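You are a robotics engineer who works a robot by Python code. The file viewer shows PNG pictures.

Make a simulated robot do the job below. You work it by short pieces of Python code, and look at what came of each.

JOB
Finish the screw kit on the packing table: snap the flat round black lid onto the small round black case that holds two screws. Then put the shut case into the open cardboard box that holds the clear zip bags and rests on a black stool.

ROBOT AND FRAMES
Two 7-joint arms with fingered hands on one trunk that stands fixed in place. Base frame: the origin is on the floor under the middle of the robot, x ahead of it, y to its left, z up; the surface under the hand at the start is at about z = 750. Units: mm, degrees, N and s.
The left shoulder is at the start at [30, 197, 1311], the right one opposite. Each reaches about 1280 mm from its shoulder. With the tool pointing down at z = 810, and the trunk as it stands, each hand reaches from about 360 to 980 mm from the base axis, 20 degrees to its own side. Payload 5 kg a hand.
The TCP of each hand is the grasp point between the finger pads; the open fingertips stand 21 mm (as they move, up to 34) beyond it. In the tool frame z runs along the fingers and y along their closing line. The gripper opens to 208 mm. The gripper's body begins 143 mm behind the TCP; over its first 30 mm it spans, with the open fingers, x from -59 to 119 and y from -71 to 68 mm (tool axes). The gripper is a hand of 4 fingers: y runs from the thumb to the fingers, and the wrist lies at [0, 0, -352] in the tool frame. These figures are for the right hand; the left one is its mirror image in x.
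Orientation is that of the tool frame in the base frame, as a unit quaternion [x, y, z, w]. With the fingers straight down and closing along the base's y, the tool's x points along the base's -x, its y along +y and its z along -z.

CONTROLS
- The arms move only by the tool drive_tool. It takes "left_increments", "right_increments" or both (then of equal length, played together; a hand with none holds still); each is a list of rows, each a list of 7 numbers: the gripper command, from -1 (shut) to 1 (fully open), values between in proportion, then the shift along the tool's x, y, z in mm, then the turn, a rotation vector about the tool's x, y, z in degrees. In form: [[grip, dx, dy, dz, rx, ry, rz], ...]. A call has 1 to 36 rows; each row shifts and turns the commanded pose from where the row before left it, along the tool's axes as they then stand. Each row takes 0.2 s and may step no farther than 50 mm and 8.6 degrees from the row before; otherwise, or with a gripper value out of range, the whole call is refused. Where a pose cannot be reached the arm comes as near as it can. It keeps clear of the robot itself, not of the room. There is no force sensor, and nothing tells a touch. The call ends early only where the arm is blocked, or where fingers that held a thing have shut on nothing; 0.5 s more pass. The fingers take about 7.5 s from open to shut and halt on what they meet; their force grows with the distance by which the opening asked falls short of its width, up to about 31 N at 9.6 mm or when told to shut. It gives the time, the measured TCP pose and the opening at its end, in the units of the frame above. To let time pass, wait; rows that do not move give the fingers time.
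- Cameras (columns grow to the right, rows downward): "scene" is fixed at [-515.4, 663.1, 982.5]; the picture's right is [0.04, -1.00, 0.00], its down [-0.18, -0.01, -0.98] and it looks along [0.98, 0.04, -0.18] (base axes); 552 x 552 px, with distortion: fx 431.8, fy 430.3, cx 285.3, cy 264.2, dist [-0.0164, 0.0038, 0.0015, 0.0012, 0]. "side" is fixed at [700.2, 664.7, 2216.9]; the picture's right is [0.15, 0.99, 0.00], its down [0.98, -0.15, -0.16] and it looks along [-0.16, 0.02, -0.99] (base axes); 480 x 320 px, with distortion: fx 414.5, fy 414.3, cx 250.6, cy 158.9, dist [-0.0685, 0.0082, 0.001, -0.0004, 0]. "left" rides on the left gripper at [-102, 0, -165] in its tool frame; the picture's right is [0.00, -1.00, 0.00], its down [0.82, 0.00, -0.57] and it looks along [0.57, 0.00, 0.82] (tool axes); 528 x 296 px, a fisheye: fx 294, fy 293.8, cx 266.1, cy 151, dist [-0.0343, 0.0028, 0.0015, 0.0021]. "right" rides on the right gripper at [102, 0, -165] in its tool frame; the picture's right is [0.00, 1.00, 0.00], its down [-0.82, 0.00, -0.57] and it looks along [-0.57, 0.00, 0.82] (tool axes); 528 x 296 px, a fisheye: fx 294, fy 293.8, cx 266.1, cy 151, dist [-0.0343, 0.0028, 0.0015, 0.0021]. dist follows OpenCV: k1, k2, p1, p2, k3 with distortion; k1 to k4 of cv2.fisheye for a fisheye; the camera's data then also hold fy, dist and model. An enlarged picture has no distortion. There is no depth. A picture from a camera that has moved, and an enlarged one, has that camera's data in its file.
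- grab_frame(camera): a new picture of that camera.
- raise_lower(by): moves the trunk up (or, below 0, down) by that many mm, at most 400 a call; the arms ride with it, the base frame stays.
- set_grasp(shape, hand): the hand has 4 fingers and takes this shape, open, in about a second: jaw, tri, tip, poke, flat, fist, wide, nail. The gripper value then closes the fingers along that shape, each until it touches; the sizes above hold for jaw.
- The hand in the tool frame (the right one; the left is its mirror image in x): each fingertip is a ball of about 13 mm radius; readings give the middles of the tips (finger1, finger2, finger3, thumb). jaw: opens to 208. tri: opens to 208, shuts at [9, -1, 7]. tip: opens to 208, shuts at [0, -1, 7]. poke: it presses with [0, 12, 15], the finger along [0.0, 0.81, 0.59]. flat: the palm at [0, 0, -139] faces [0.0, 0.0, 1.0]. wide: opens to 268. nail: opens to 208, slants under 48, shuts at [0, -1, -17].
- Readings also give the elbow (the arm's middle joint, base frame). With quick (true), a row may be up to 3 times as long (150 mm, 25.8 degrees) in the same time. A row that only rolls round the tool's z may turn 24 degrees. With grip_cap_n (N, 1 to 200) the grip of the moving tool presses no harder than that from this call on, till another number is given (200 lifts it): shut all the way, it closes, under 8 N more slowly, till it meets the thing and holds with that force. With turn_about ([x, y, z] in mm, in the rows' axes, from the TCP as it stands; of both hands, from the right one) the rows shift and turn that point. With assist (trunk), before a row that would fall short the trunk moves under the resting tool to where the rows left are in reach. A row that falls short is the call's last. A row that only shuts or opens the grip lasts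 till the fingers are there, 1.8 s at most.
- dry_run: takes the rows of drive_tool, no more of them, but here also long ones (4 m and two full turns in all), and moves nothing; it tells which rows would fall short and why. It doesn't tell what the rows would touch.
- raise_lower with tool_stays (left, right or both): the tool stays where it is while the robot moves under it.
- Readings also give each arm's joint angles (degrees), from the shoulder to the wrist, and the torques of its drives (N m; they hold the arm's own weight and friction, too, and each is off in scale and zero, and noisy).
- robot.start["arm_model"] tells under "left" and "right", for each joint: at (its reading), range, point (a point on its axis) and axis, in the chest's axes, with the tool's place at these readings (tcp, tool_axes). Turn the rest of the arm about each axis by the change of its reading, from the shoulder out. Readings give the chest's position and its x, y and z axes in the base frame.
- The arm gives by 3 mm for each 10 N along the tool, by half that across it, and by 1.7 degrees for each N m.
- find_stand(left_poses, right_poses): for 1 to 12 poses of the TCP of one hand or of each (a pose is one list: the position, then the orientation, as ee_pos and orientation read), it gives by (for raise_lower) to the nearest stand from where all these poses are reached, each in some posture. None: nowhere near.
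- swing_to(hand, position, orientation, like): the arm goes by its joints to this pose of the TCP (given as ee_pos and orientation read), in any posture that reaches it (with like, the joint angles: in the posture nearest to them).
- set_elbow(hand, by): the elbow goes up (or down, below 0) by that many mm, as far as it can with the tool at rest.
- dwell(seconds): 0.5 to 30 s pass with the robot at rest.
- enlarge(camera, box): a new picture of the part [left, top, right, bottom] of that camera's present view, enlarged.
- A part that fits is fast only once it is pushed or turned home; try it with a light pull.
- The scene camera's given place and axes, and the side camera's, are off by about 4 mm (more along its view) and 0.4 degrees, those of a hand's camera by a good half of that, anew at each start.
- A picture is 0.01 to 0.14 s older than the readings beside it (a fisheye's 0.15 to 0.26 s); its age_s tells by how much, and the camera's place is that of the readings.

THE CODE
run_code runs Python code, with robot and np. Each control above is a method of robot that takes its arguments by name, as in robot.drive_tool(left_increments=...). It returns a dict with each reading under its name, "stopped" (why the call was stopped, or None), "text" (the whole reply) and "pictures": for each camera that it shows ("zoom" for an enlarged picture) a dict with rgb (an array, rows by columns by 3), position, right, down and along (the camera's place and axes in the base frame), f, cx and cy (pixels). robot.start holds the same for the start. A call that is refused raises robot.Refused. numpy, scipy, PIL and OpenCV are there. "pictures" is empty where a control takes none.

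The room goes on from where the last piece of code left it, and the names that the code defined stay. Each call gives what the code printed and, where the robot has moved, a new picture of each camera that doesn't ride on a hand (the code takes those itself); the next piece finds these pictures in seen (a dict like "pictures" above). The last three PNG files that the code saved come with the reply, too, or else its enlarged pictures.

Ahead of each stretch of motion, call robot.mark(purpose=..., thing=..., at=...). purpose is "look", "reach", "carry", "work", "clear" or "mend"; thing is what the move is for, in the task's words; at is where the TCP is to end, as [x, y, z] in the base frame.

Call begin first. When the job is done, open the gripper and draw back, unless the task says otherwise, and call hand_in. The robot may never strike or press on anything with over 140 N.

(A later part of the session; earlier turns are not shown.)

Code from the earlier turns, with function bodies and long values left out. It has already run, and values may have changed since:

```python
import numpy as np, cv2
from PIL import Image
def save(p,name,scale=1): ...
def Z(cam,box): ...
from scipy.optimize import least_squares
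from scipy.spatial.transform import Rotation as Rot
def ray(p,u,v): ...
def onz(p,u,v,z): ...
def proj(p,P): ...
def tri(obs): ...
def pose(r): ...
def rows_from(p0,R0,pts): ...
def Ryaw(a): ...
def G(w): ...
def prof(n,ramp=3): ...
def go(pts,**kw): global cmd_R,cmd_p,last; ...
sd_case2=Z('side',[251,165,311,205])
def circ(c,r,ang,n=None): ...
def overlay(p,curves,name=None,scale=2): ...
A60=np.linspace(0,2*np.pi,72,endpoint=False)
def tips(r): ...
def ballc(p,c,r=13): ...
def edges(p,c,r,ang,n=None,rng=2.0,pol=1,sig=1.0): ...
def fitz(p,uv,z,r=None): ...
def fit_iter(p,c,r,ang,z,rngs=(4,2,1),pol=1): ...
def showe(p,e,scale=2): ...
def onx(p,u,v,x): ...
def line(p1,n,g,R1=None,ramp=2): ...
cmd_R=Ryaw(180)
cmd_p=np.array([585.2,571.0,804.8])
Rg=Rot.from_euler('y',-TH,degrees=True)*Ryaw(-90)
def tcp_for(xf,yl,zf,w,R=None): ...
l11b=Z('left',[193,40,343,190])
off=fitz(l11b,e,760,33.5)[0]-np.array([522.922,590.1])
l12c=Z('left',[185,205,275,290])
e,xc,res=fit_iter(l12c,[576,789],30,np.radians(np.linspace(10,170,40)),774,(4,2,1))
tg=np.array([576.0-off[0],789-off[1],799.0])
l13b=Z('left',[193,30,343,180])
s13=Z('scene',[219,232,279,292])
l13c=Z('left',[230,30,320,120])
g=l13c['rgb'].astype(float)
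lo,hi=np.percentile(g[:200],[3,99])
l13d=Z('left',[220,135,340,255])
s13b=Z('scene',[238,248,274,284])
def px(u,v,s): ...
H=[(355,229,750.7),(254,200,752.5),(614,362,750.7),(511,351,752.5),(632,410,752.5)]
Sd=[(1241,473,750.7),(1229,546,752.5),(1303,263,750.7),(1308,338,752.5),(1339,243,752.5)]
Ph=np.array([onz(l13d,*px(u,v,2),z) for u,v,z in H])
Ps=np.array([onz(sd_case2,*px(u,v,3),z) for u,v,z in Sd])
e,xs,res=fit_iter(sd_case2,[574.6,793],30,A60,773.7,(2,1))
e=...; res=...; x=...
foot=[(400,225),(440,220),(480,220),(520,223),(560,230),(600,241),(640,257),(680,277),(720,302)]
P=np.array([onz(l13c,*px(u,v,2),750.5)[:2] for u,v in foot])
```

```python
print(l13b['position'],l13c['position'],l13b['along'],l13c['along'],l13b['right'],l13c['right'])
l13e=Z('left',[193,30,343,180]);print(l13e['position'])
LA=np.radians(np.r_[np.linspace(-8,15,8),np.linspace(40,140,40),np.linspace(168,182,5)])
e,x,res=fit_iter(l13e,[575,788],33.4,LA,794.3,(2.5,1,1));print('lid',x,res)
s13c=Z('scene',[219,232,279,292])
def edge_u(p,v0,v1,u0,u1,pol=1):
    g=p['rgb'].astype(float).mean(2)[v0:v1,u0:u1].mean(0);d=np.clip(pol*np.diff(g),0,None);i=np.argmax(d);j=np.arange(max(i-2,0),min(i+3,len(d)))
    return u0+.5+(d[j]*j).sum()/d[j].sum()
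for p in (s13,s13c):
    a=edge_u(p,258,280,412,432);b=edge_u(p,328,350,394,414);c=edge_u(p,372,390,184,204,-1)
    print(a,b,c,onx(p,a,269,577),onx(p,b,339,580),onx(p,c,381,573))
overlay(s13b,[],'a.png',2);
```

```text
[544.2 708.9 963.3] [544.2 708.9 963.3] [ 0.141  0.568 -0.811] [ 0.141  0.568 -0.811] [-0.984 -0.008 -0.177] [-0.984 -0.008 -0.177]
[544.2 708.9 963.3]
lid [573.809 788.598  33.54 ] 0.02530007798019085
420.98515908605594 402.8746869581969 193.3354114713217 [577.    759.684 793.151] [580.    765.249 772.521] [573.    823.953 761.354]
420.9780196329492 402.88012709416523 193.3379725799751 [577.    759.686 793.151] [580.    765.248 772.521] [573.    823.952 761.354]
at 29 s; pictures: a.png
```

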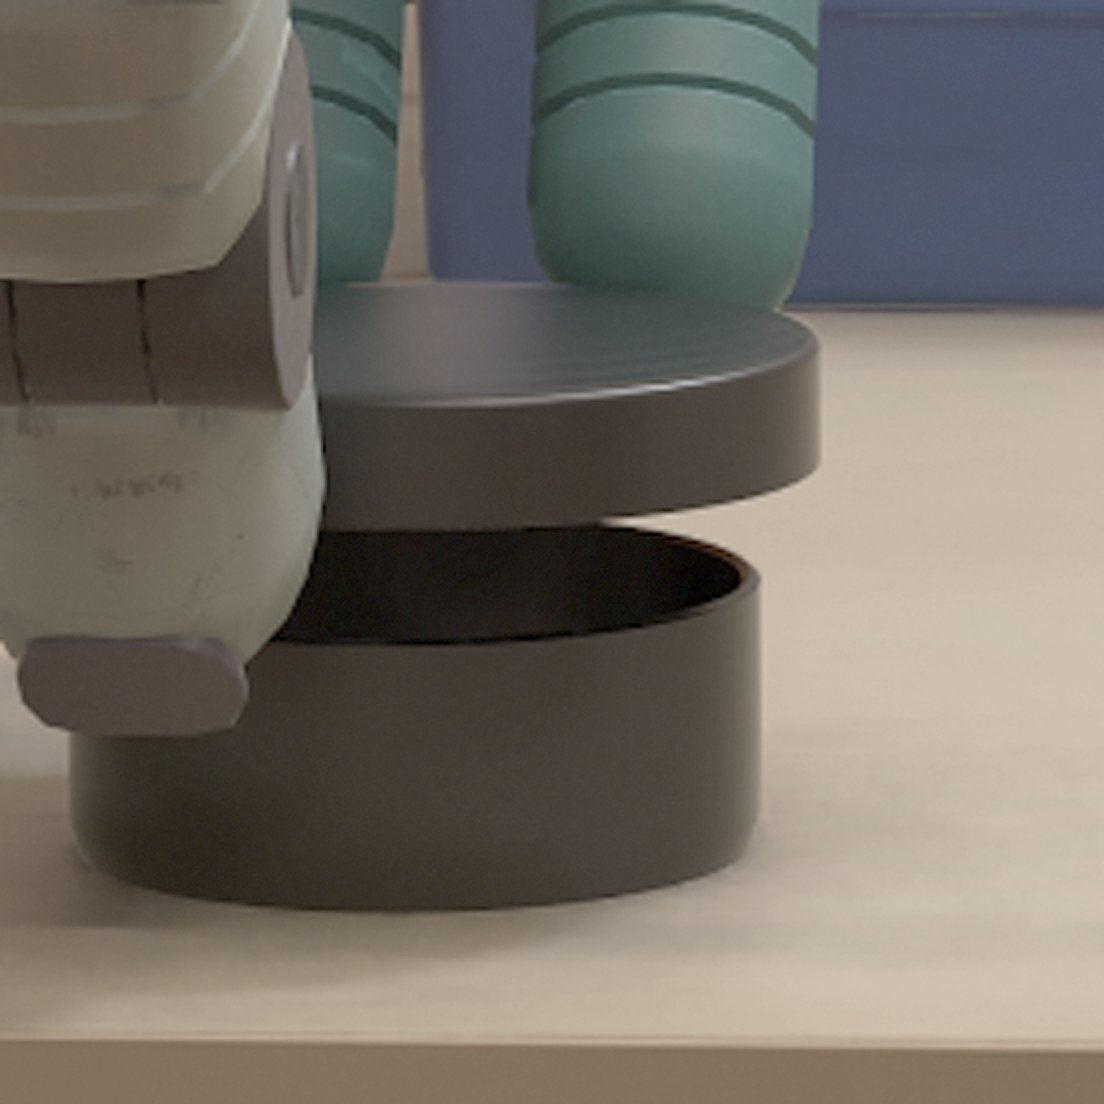

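```python
tg=cmd_p+np.array([3.1,2.2,-8.5])
robot.mark(purpose='carry',thing='flat round black lid',at=[float(v) for v in tg.round(1)])
r14=go(line(tg,3,G(40),ramp=1))
s14=Z('scene',[219,232,279,292]);overlay(s14,[],'b.png',2)
l14d=Z('left',[220,135,340,255]);overlay(l14d,[],'a.png',2)
l14e=Z('left',[193,30,343,180])
e,x,res=fit_iter(l14e,[577,790.8],33.4,LA,786,(2.5,1,1));print('lid',x,res,l14e['position'])
p=s14
a=edge_u(p,288,308,400,425);print(a,onx(p,a,298,580.4))
```

```text
stopped None cmd [577.386 811.245 790.5  ]
  clock 30.6
  left_ee_pos [577.2, 811.6, 792.0]
  left_orientation [0.703, 0.705, 0.063, 0.064]
  left_width 53.0
  left_fingertips [[-37.6, 41.4, 8.0], [-0.2, 40.0, 8.4], [36.7, 35.1, 7.2], [-0.2, -41.2, 5.2]]
  left_joint angles [58.3, 52.0, 9.7, 72.3, -18.8, 34.9, -42.1]
  left_joint torques [-9.17, -56.37, 8.82, -15.94, 0.46, -0.9, 0.64]
  chest position [5.6, 3.6, 1310.0]
lid [576.345 789.723  33.474] 0.0383168898585069 [546.6 709.5 954.5]
413.92501065189606 [580.4   762.051 784.245]
at 31 s; pictures: scene, side, b.png, a.png
```

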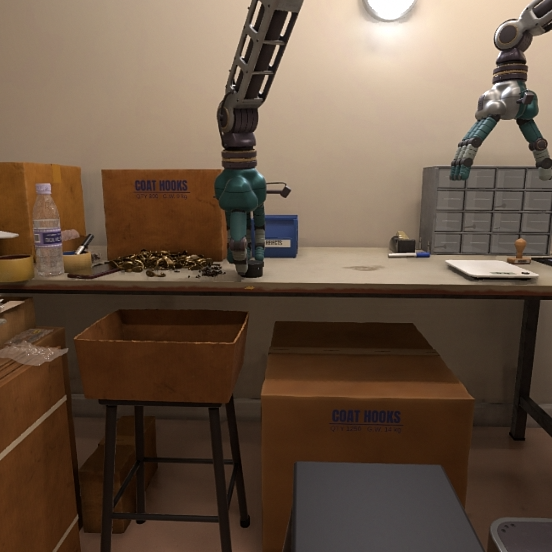

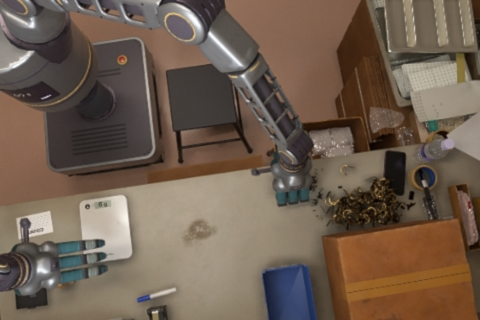

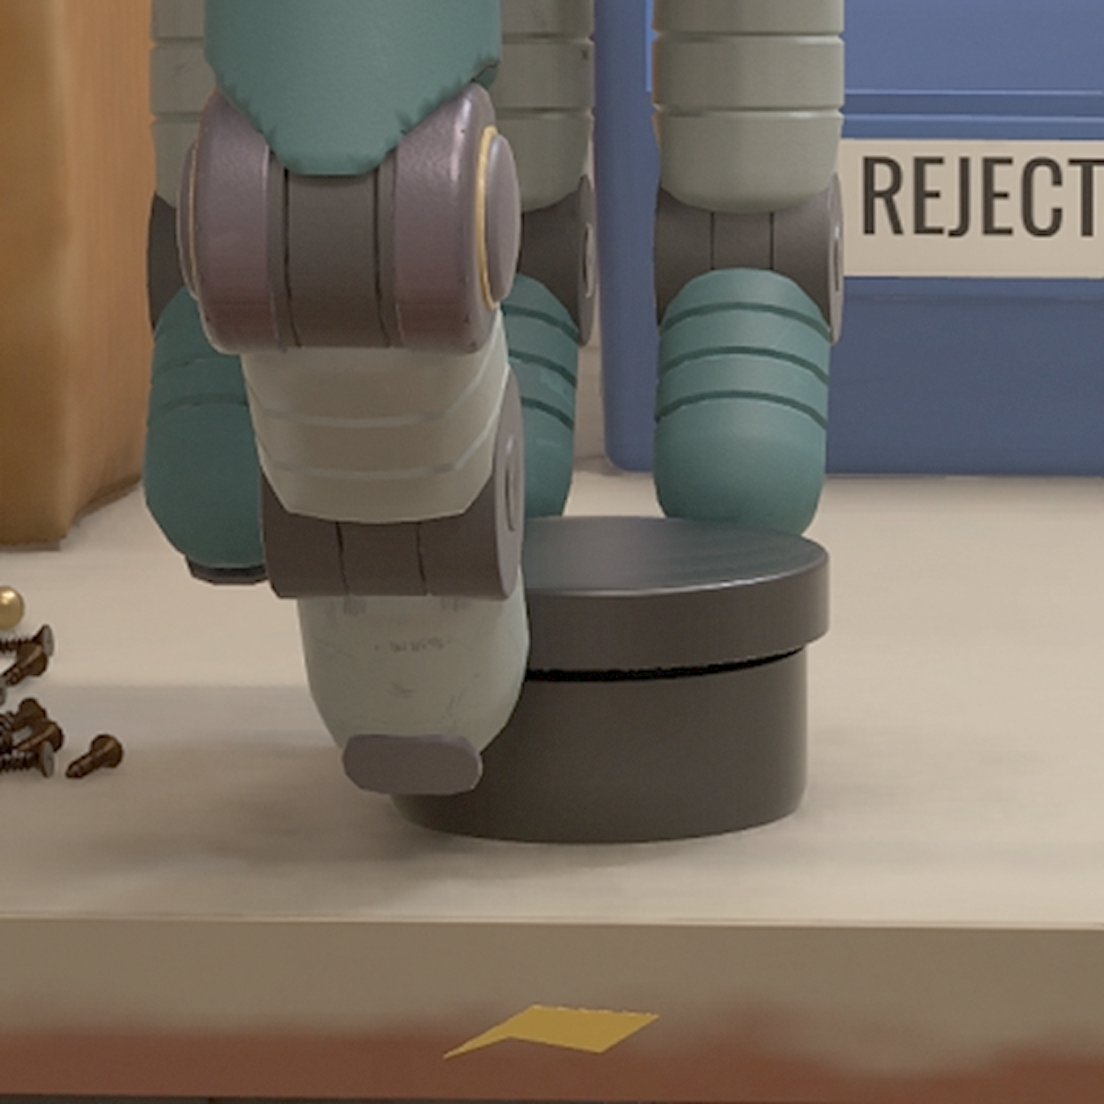

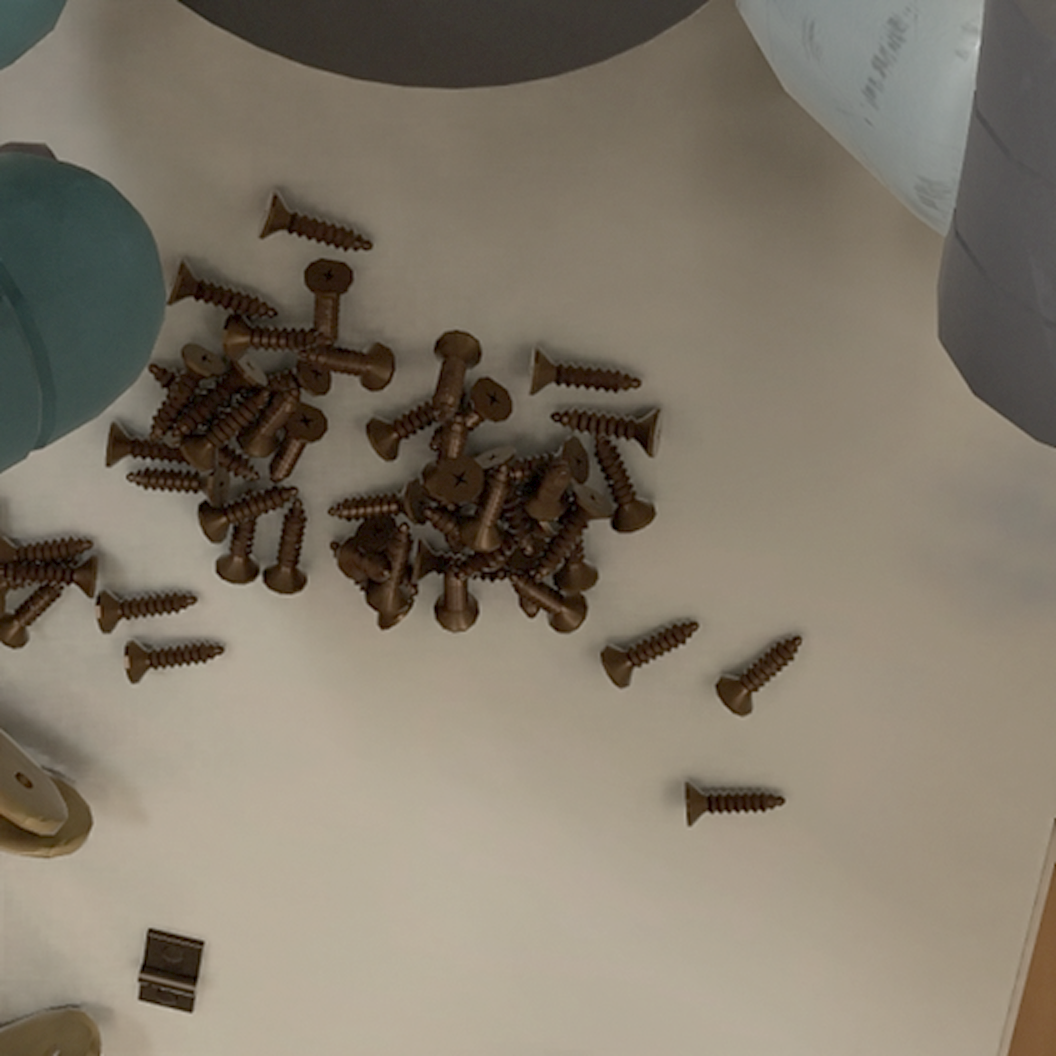

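```python
H2=[(373,244,750.7),(268,216,752.5),(641,383,750.7),(533,370,752.5),(658,433,752.5)]
Ph2=np.array([onz(l14d,*px(u,v,2),z) for u,v,z in H2])
cx_=xs[0]+(Ph2-Ps).mean(0)[0];dx=cx_-x[0];print('case x',cx_,'lid x',x[0],dx)
assert abs(dx)<1.0
tg=cmd_p+np.array([dx*0.7,-0.2,-9.5])
robot.mark(purpose='carry',thing='flat round black lid',at=[float(v) for v in tg.round(1)])
r15=go(line(tg,5,G(40),ramp=1))
s15=Z('scene',[219,232,279,292]);overlay(s15,[],'b.png',2)
l15e=Z('left',[193,30,343,180]);overlay(l15e,[],'a.png',2);
```

```text
case x 575.8428264604909 lid x 576.3448381704216 -0.5020117099306844
stopped None cmd [577.034 811.045 781.   ]
  clock 31.9
  left_ee_pos [575.9, 811.9, 782.5]
  left_orientation [0.703, 0.705, 0.064, 0.065]
  left_width 53.0
  left_fingertips [[-37.6, 41.4, 8.0], [-0.2, 40.0, 8.4], [36.7, 35.1, 7.2], [-0.2, -41.2, 5.2]]
  left_joint angles [58.4, 52.9, 9.6, 71.7, -18.8, 34.5, -42.3]
  left_joint torques [-7.9, -55.04, 8.63, -14.15, 0.57, -1.06, 0.74]
  chest position [5.6, 3.5, 1310.1]
at 32 s; pictures: scene, side, b.png, a.png
```

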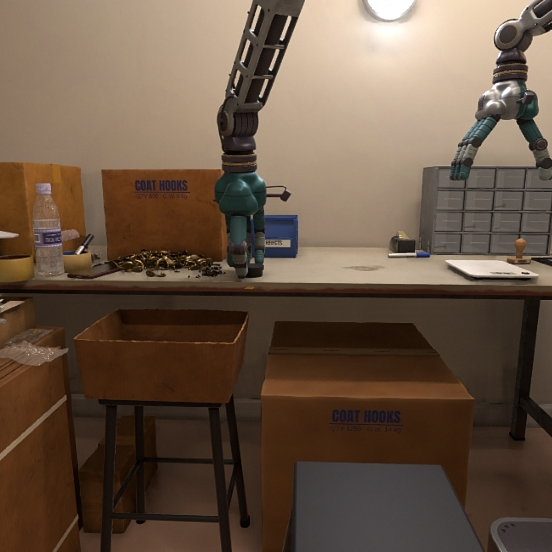

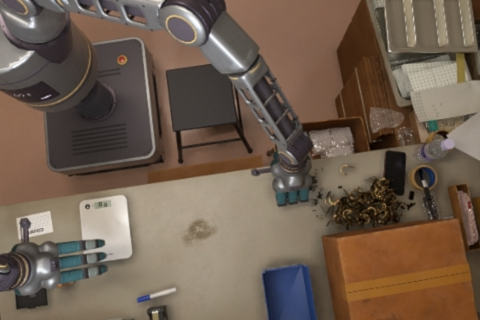

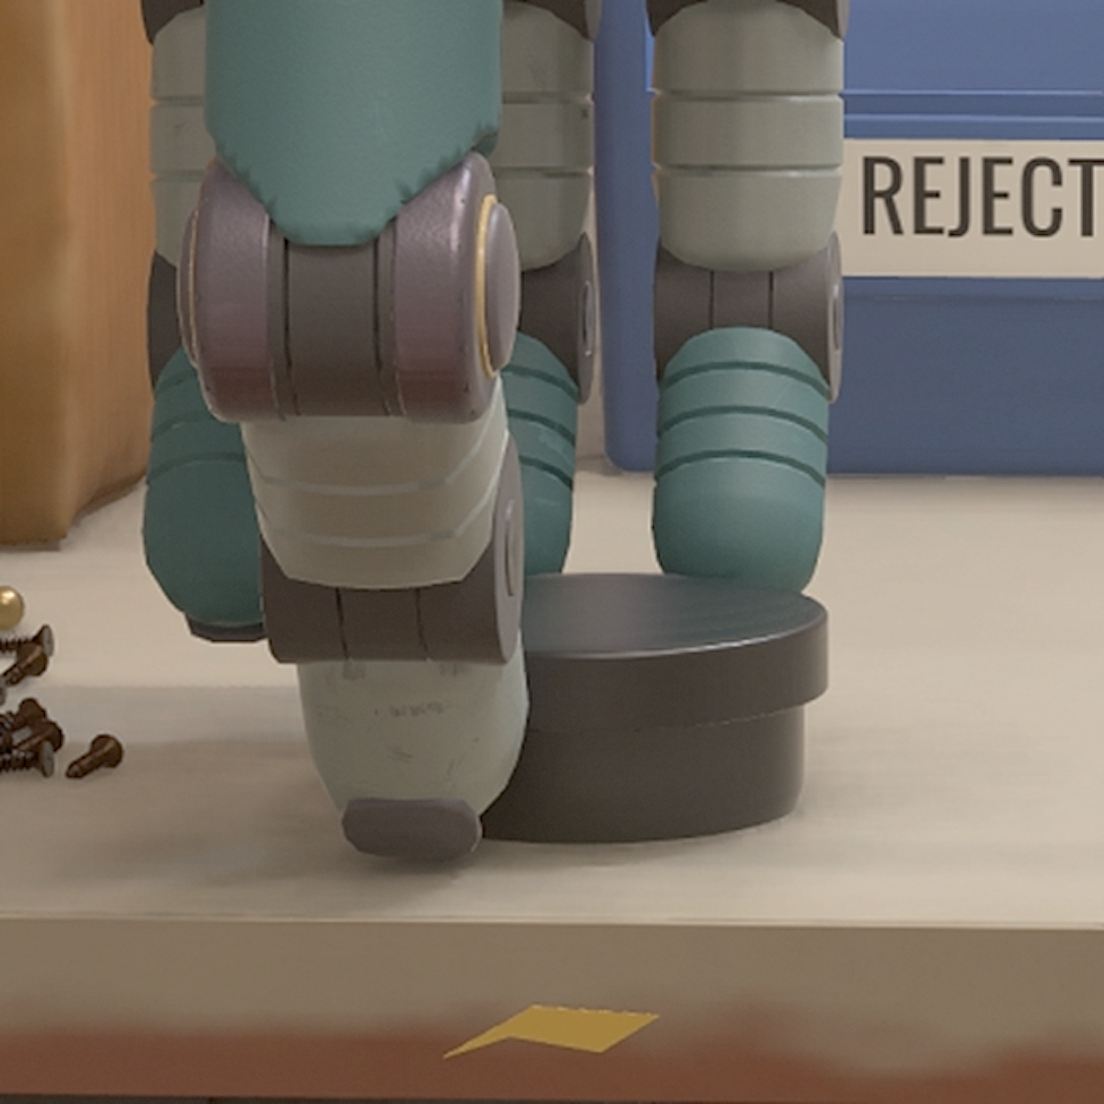

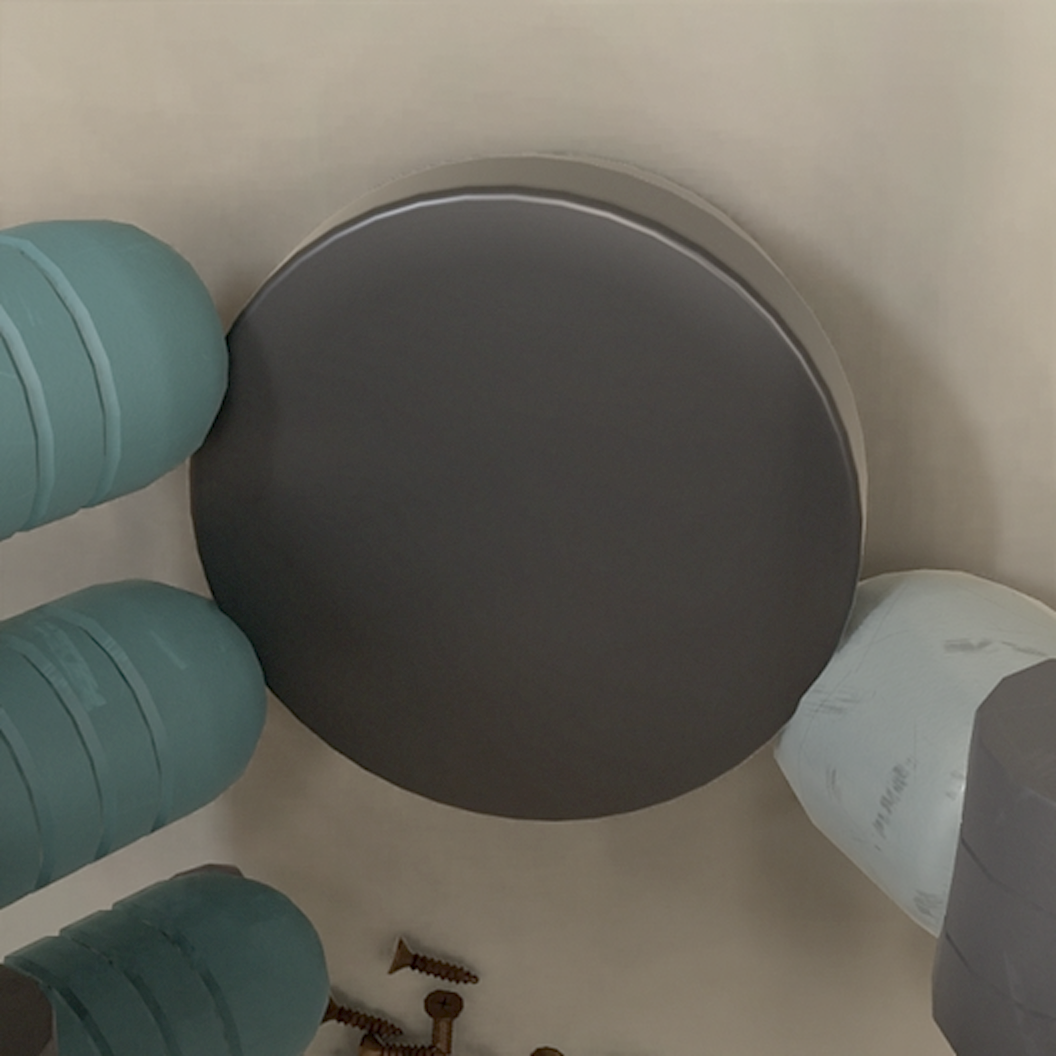

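```python
C=cmd_p[:2]+off;print('case centre in command frame',C)
Rf=Ryaw(180)
b=cmd_p.copy()
tg=np.array([C[0],C[1]-2.0,808.])
pts=[(G(66),b,Rg)]
yaw=-90-90*np.r_[0,prof(13,2)]
tilt=[7.5,4.5,1.5,0]+[0]*10
zz=[790,803,812,815,815,815,815,815,814.5,813.5,812,810.5,809,808]
sxy=np.r_[0,0,0,prof(11,2)]
for i in range(14):
    R=Rot.from_euler('y',-tilt[i],degrees=True)*Ryaw(yaw[i])
    P=b+(tg-b)*sxy[i];P[2]=zz[i]
    pts.append((G(66) if i<3 else G(15),P,R))
rows=rows_from(cmd_p,cmd_R,pts);print(np.linalg.norm(np.array(rows)[:,4:],axis=1))
robot.mark(purpose='reach',thing='top of the flat round black lid',at=[float(v) for v in tg.round(1)])
r16=go(pts,grip_cap_n=200)
s16=Z('scene',[221,228,281,288]);overlay(s16,[],'b.png',2)
l16=Z('left',[183,45,353,215]);overlay(l16,[],'a.png',2);
```

```text
case centre in command frame [578.749 791.   ]
[0.    2.5   4.054 6.225 8.318 8.182 8.182 8.182 8.182 8.182 8.182 8.182
 8.182 5.455 2.727]
stopped None cmd [578.749 789.    808.   ]
  clock 36.1
  left_ee_pos [578.5, 789.4, 808.8]
  left_orientation [1.0, 0.001, -0.001, 0.002]
  left_width 15.0
  left_fingertips [[-36.7, 20.0, 9.4], [0.5, 20.2, 8.0], [36.9, 20.4, 10.4], [0.0, -22.9, 6.5]]
  left_joint angles [59.3, 55.1, 21.7, 66.9, -40.7, 51.1, -114.9]
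  left_joint torques [-9.13, -56.39, 12.02, -14.67, 0.27, -0.13, 0.53]
  chest position [5.8, 3.6, 1310.4]
at 36 s; pictures: scene, side, b.png, a.png
```

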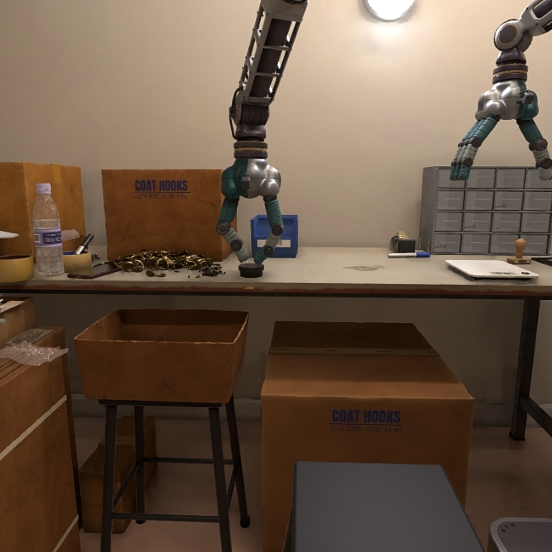

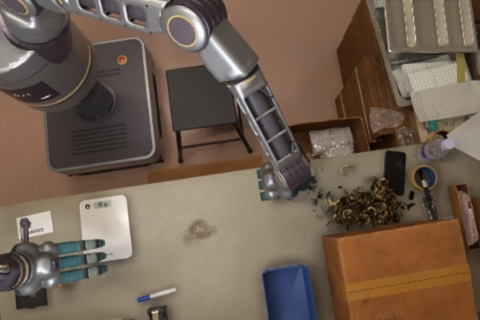

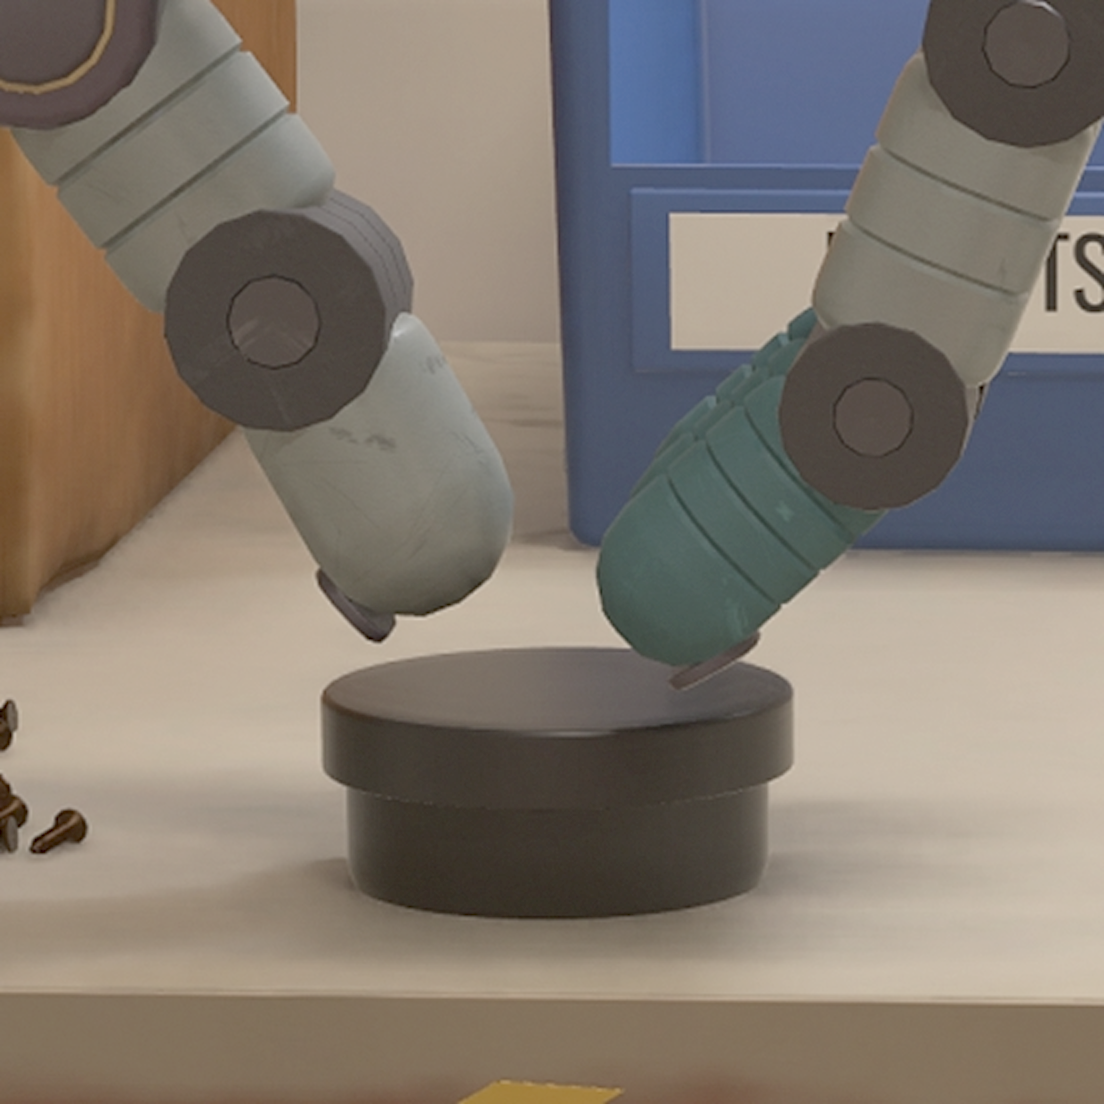

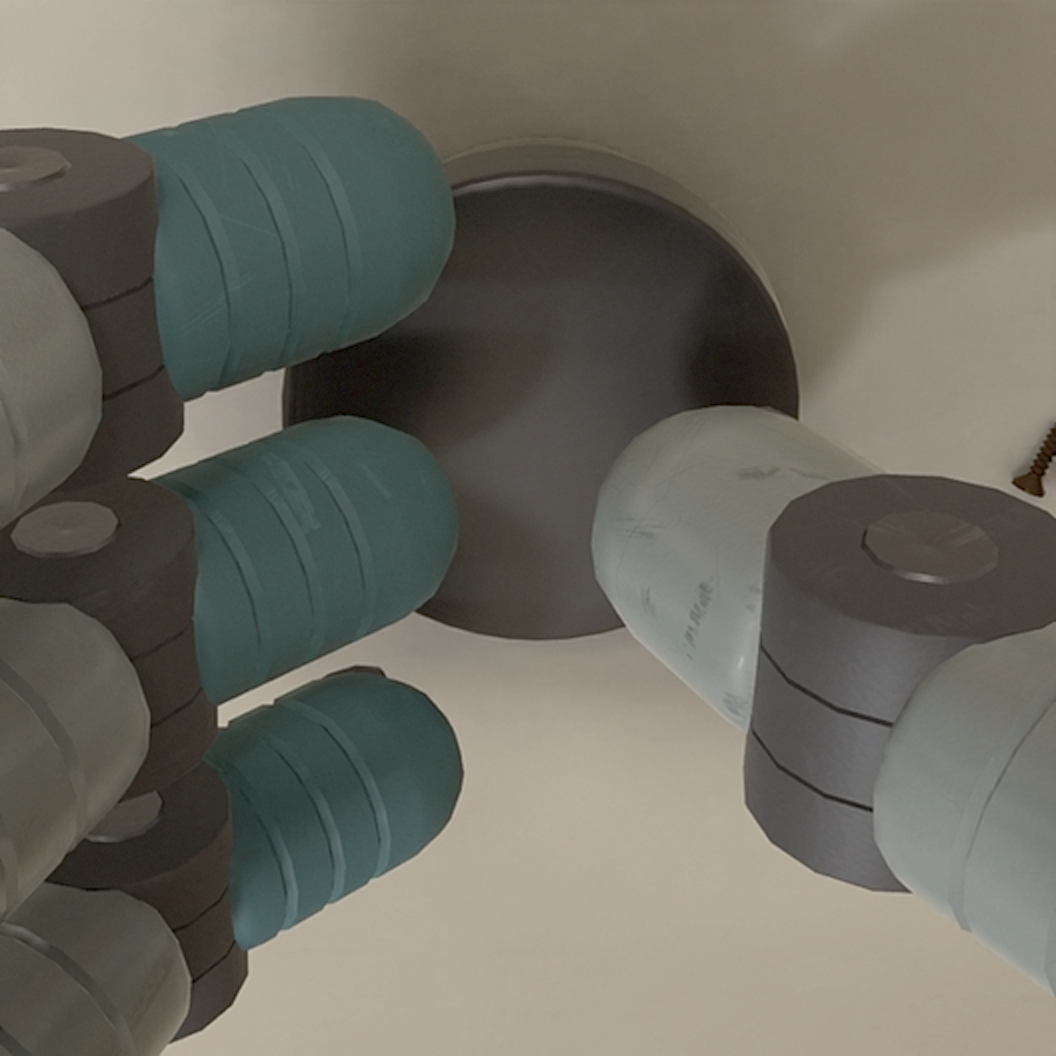

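```python
def edge_v(p,u0,u1,v0,v1,pol=1):
    g=p['rgb'].astype(float).mean(2)[v0:v1,u0:u1].mean(1);d=np.clip(pol*np.diff(g),0,None);i=np.argmax(d);j=np.arange(max(i-2,0),min(i+3,len(d)))
    return v0+.5+(d[j]*j).sum()/d[j].sum()
def lidstate(p):
    vs=dict(back=edge_v(p,272,288,316,345,-1),front=edge_v(p,272,288,358,385,-1),foot=edge_v(p,272,288,448,468,1))
    print(vs,{k:round(float(onx(p,280,v,xx)[2]-754.7),2) for (k,v),xx in zip(vs.items(),(609.5,543.8,550))})
lidstate(s16)
e,x,res=fit_iter(l16,[577,791],33.4,np.radians(np.r_[np.linspace(-25,15,15),np.linspace(95,195,30),np.linspace(255,265,5)]),777,(3,1.5,1));print('lid',x,res,l16['position'])
print('thumb nail',onx(s16,380/2,642/2,573),'f1 nail',onx(s16,678/2,691/2,536),'lid',onx(s16,558/2,700/2,577))
```

```text
{'back': np.float64(323.0308067891188), 'front': np.float64(367.68440111420614), 'foot': np.float64(459.33422459893046)} {'back': 27.6, 'front': 26.87, 'foot': -0.1}
lid [575.252 793.044  33.489] 0.04775103491627419 [476.6 790.  973.8]
thumb nail [573.    819.259 789.19 ] f1 nail [536.    773.442 789.298] lid [577.    794.746 780.348]
at 36 s; pictures: none, as the robot has not moved
```

```python
b=cmd_p+np.array([-2.8,-1.0,0])
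robot.mark(purpose='work',thing='press the lid home on the case',at=[576,788,797])
pts=[(G(15),np.array([b[0],b[1],z]),Rf) for z in (804,800.5,797,793.5,790,787,785)]
r17=go(pts)
s17=Z('scene',[221,228,281,288]);overlay(s17,[],'b.png',2)
lidstate(s17)
```

```text
stopped None cmd [575.949 788.    785.   ]
  clock 38.0
  left_ee_pos [574.6, 790.0, 800.1]
  left_orientation [1.0, 0.004, 0.0, -0.003]
  left_width 15.5
  left_fingertips [[-36.7, 20.0, 9.4], [-0.2, 20.9, 8.1], [36.7, 21.2, 8.3], [-0.3, -22.5, 4.3]]
  left_joint angles [59.2, 55.9, 21.1, 66.5, -41.0, 50.2, -114.5]
  left_joint torques [-5.46, -33.42, 5.73, -6.76, 0.04, -1.72, 0.53]
  chest position [3.4, 0.3, 1310.4]
{'back': np.float64(324.59461966604823), 'front': np.float64(368.76195732156), 'foot': np.float64(459.1605343845817)} {'back': 27.13, 'front': 26.57, 'foot': -0.05}
at 38 s; pictures: scene, side, b.png
```

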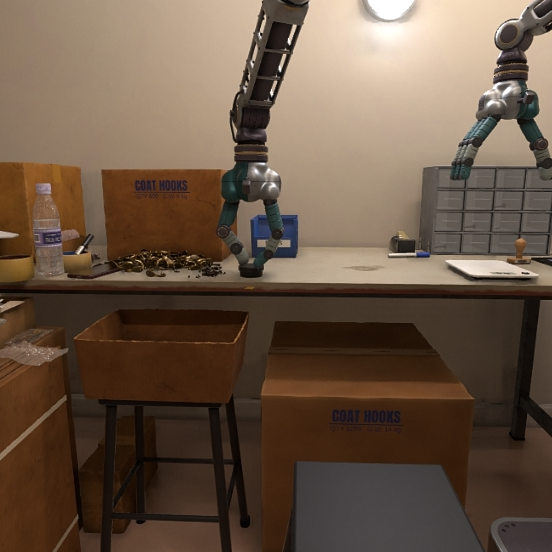

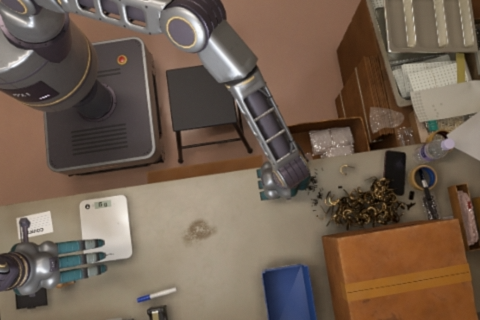

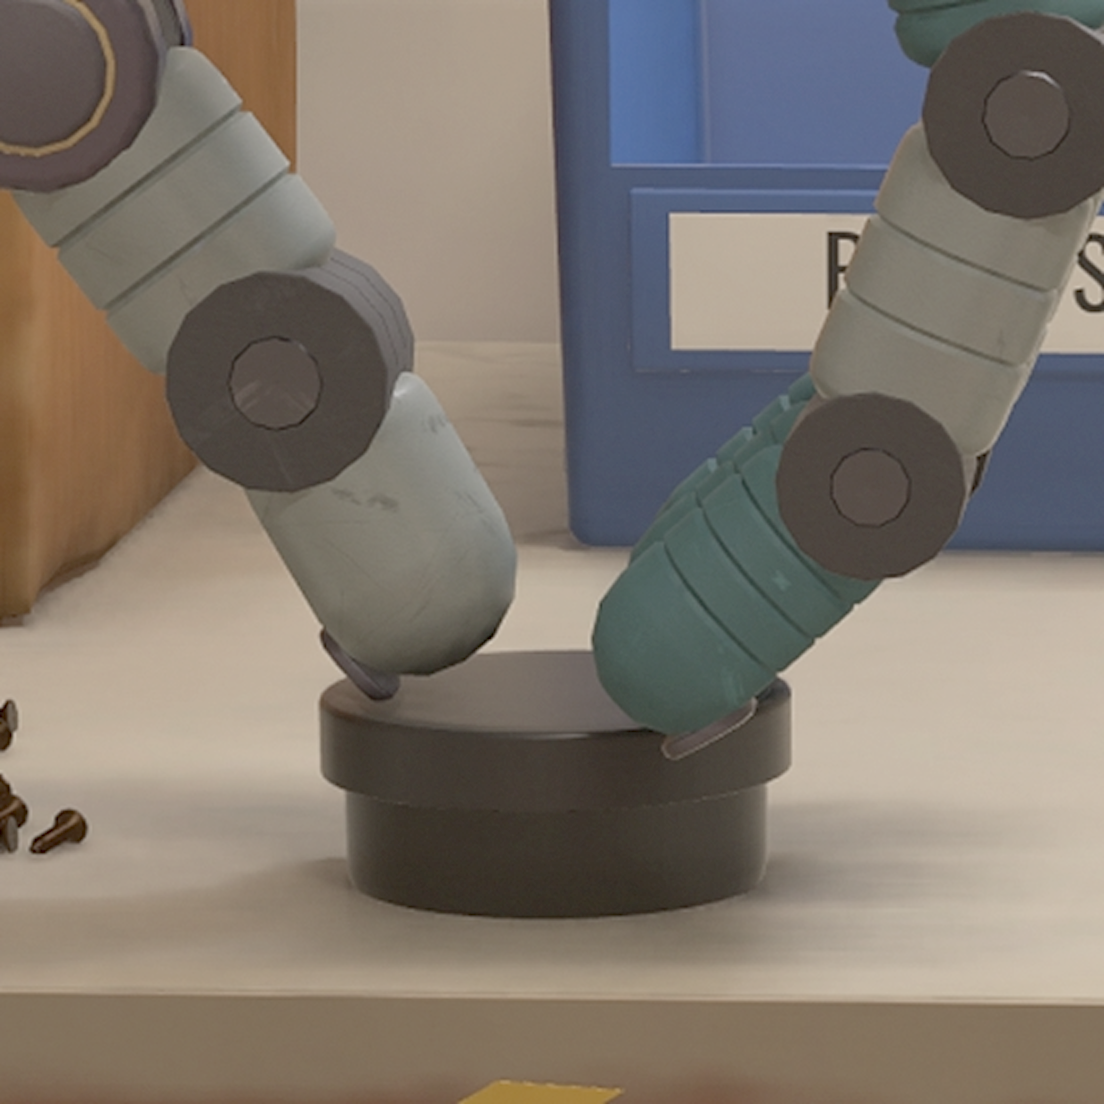

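```python
b=cmd_p.copy()
robot.mark(purpose='work',thing='press the lid home on the case',at=[576,789,798])
r18=go([(G(15),np.array([b[0],b[1],z]),Rf) for z in (781.5,777.5,774)])
s18=Z('scene',[221,228,281,288]);overlay(s18,[],'b.png',2)
lidstate(s18)
```

```text
stopped None cmd [575.949 788.    774.   ]
  clock 39.1
  left_ee_pos [577.1, 790.0, 799.1]
  left_orientation [1.0, 0.004, 0.0, -0.005]
  left_width 15.9
  left_fingertips [[-36.7, 20.0, 9.4], [0.3, 19.6, 8.0], [36.7, 21.2, 8.3], [-0.5, -22.3, 5.1]]
  left_joint angles [59.0, 56.3, 20.9, 66.0, -41.1, 50.3, -114.5]
  left_joint torques [-1.86, -17.2, 1.15, -1.77, -0.51, -3.21, 0.71]
  chest position [2.0, 0.2, 1310.2]
{'back': np.float64(324.53792784458835), 'front': np.float64(368.9304318026045), 'foot': np.float64(458.7069597069597)} {'back': 27.15, 'front': 26.52, 'foot': 0.07}
at 39 s; pictures: scene, side, b.png
```

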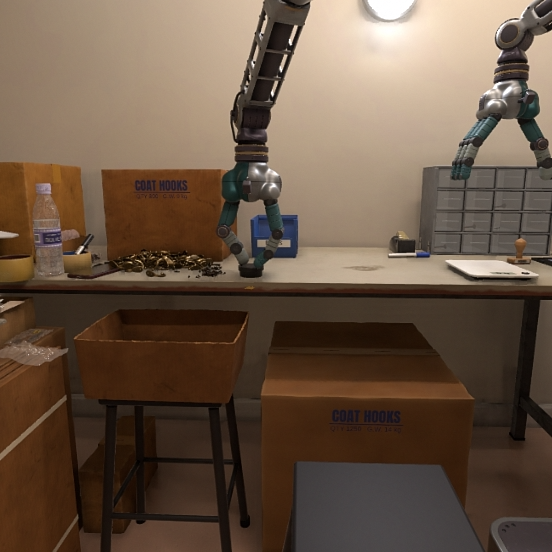

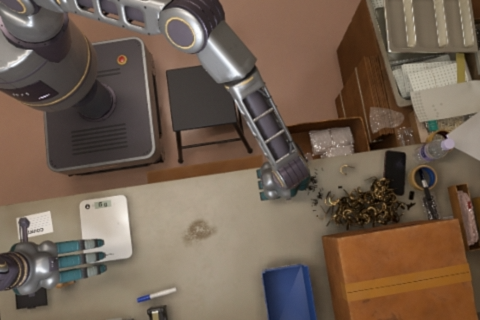

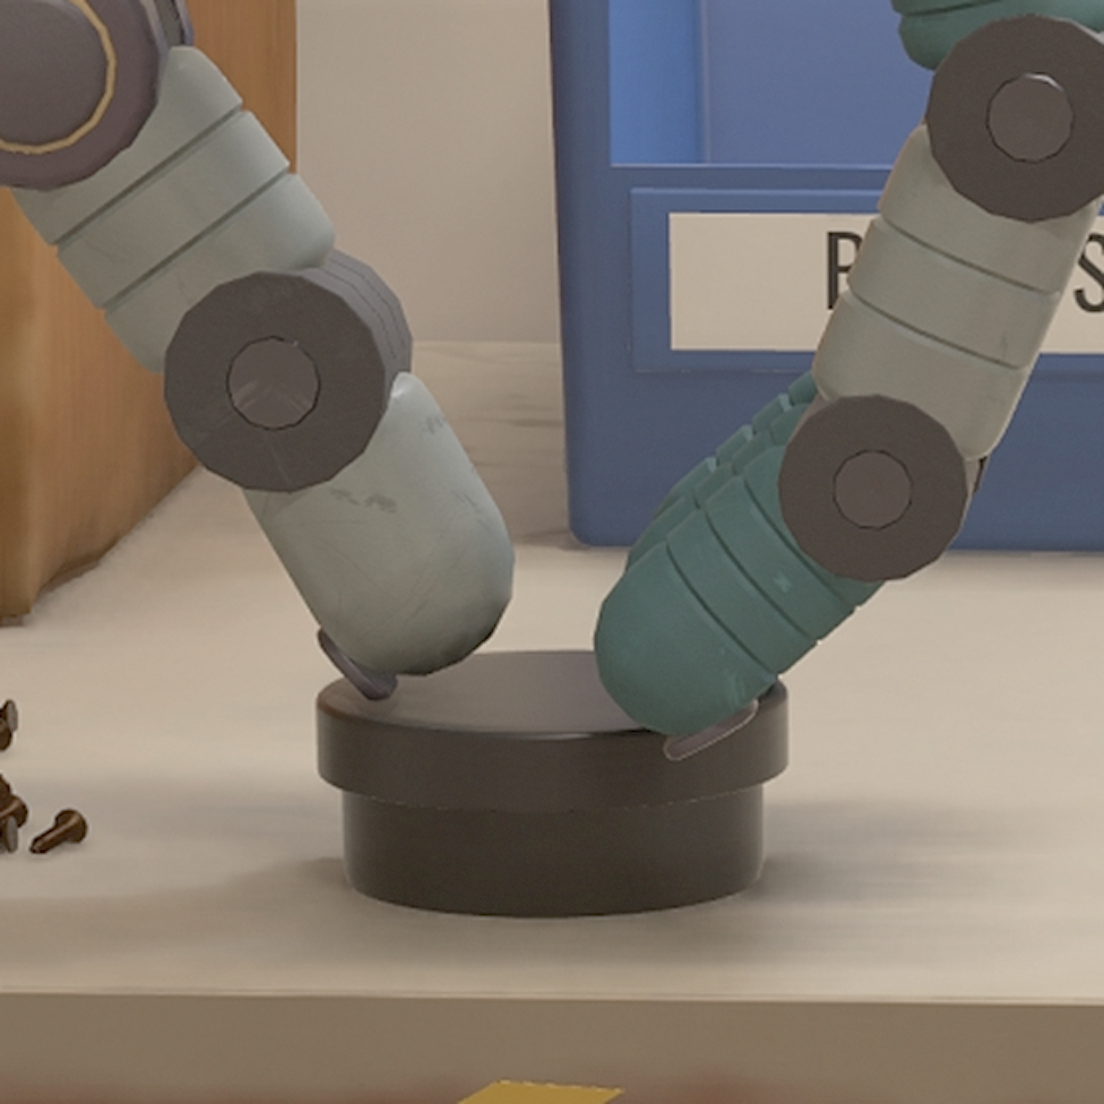

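```python
b=cmd_p.copy()
tg=np.array([b[0]+18.5,792.3,776.5])
pts=[(G(15),np.array([b[0],b[1],z]),Rf) for z in (783,795,804)]
zz=[807,808,808,808,808,807.5,806.5,805,803,800,795,788,781.5,778,776.5]
sx=np.r_[prof(10,2),[1]*5]
for z,t in zip(zz,sx):
    P=b+(tg-b)*t;P[2]=z;pts.append((G(73),P,Rf))
robot.mark(purpose='reach',thing='shut case',at=[float(v) for v in tg.round(1)])
r19=go(pts)
s19=Z('scene',[221,228,281,288]);overlay(s19,[],'b.png',2)
lidstate(s19)
l19=Z('left',[183,35,353,205]);overlay(l19,[],'a.png',2)
e,x,res=fit_iter(l19,[576,793],33.4,np.radians(np.linspace(-100,100,50)),776,(3,1.5,1));print('lid',x,res,l19['position'])
```

```text
stopped None cmd [594.449 792.3   776.5  ]
  clock 43.1
  left_ee_pos [593.0, 792.5, 777.8]
  left_orientation [1.0, 0.005, 0.0, 0.002]
  left_width 72.6
  left_fingertips [[-37.2, 49.4, 8.7], [0.0, 48.7, 9.4], [37.0, 49.0, 7.8], [-0.6, -51.5, 5.6]]
  left_joint angles [57.9, 59.4, 20.7, 61.8, -40.3, 51.3, -115.6]
  left_joint torques [-10.16, -58.18, 11.06, -14.65, 0.11, -0.23, 0.48]
  chest position [5.4, 3.7, 1310.5]
{'back': np.float64(322.33939684059357), 'front': np.float64(366.8333333333333), 'foot': np.float64(458.5259865255053)} {'back': 27.8, 'front': 27.11, 'foot': 0.12}
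lid [577.813 794.691  33.772] 0.037738117045947206 [491.3 792.1 942.1]
at 43 s; pictures: scene, side, b.png, a.png
```

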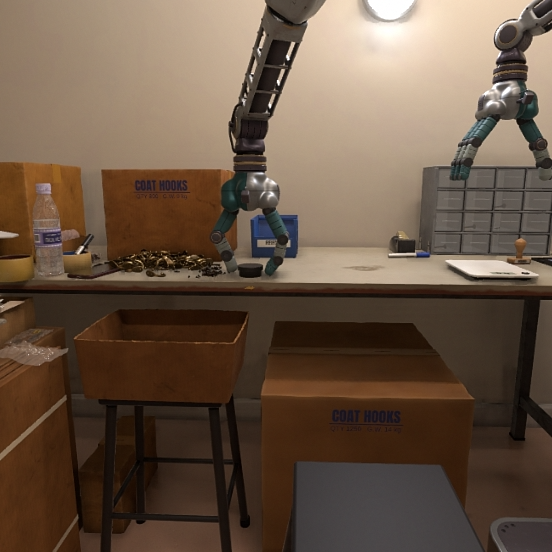

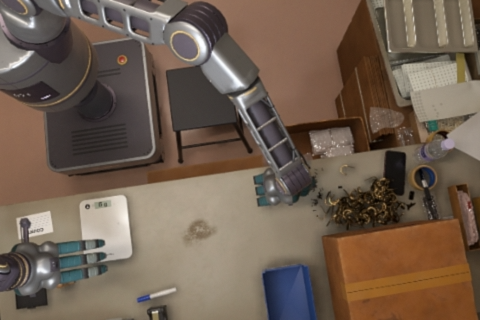

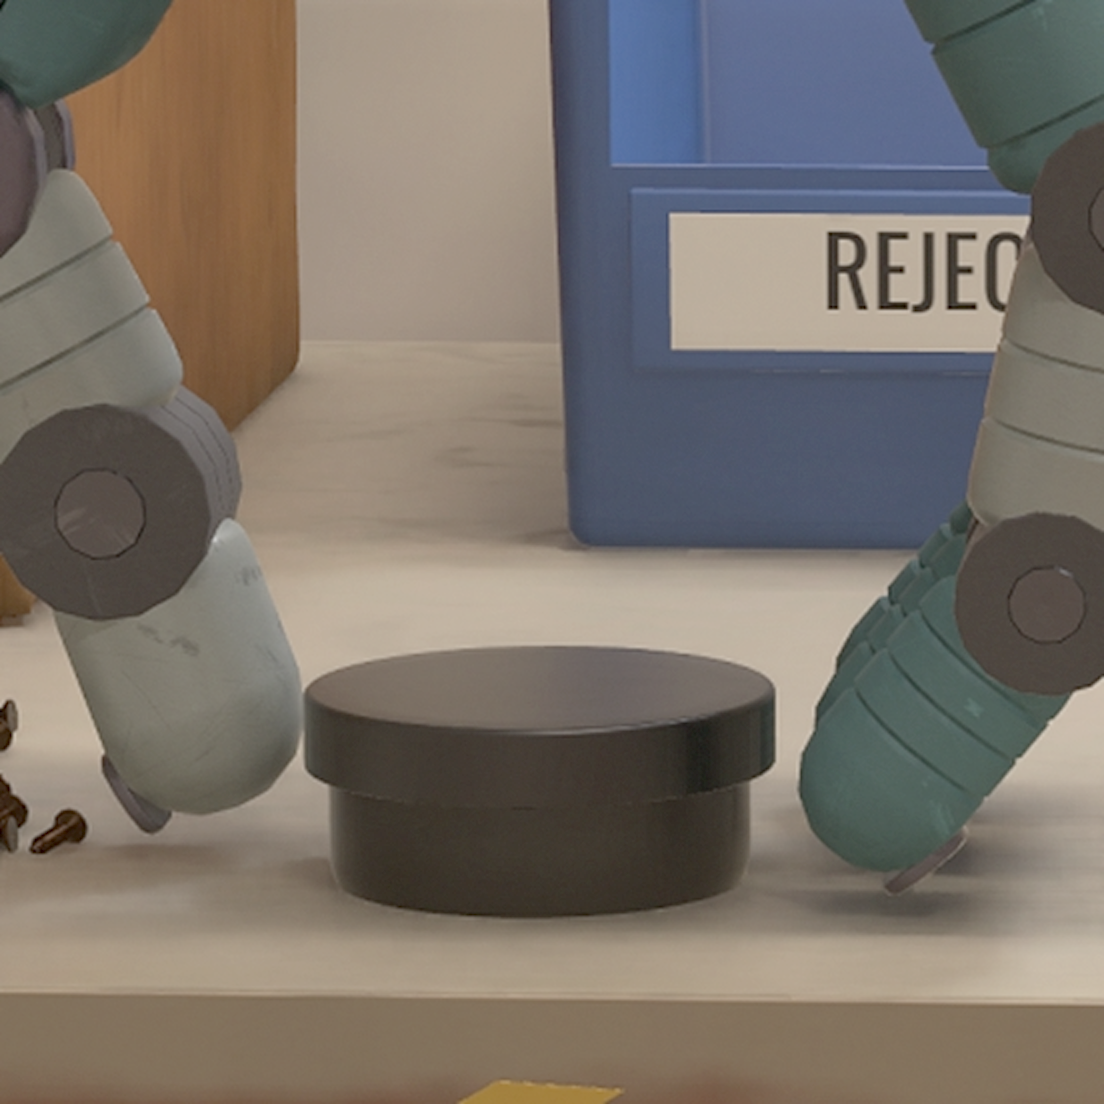

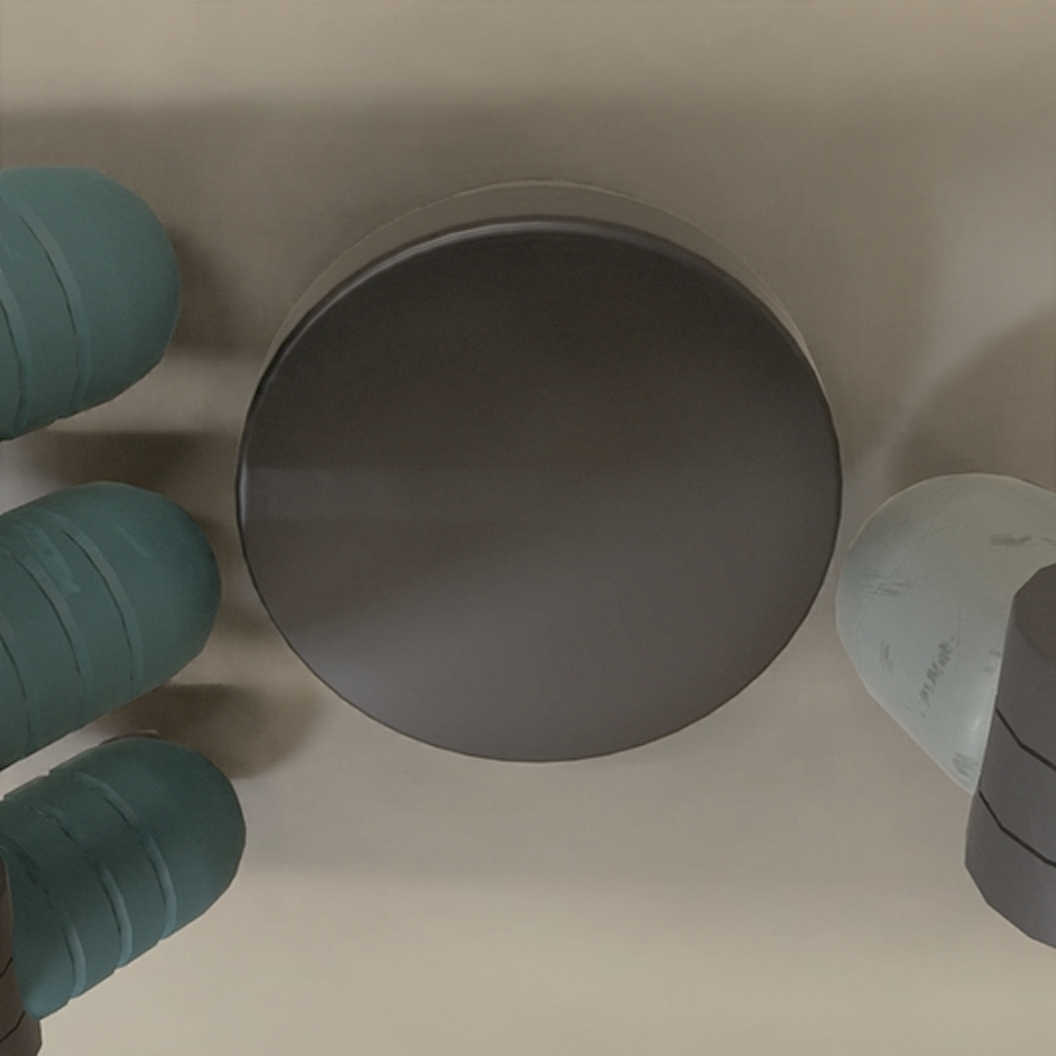

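```python
tg=cmd_p+np.array([2.4,2.3,0])
robot.mark(purpose='reach',thing='shut case',at=[float(v) for v in tg.round(1)])
r20=go([(G(66),tg,Rf),(G(45),tg,Rf),(G(45),tg,Rf)],grip_cap_n=12)
robot.mark(purpose='work',thing='light pull on the lid to check that it holds',at=[float(v) for v in (tg+[0,0,6]).round(1)])
r21=go([(G(45),tg+[0,0,dz],Rf) for dz in (2.5,6)])
s21=Z('scene',[221,228,281,288]);overlay(s21,[],'b.png',2)
l21=Z('left',[183,35,353,205]);overlay(l21,[],'a.png',2);
```

```text
stopped None cmd [596.849 794.6   776.5  ]
  clock 44.7
  left_ee_pos [595.6, 794.5, 775.9]
  left_orientation [1.0, 0.005, 0.0, 0.002]
  left_width 52.6
  left_fingertips [[-36.6, 39.2, 9.3], [-0.2, 39.8, 8.4], [37.2, 34.5, 7.3], [0.1, -43.0, 4.9]]
  left_joint angles [57.8, 59.8, 20.7, 60.8, -40.3, 51.7, -115.9]
  left_joint torques [-10.57, -58.42, 10.81, -13.73, 0.24, 0.01, 0.54]
  chest position [5.4, 3.8, 1310.4]
stopped None cmd [596.849 794.6   782.5  ]
  clock 45.5
  left_ee_pos [596.0, 793.2, 781.9]
  left_orientation [1.0, 0.005, 0.0, 0.001]
  left_width 52.7
  left_fingertips [[-36.6, 39.2, 9.3], [-0.2, 39.8, 8.4], [37.2, 34.5, 7.3], [0.1, -43.0, 4.9]]
  left_joint angles [57.8, 59.2, 20.8, 61.2, -40.2, 51.9, -115.9]
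  left_joint torques [-9.96, -57.51, 11.17, -14.53, 0.41, -0.17, 0.61]
  chest position [5.3, 3.7, 1310.5]
at 45 s; pictures: scene, side, b.png, a.png
```

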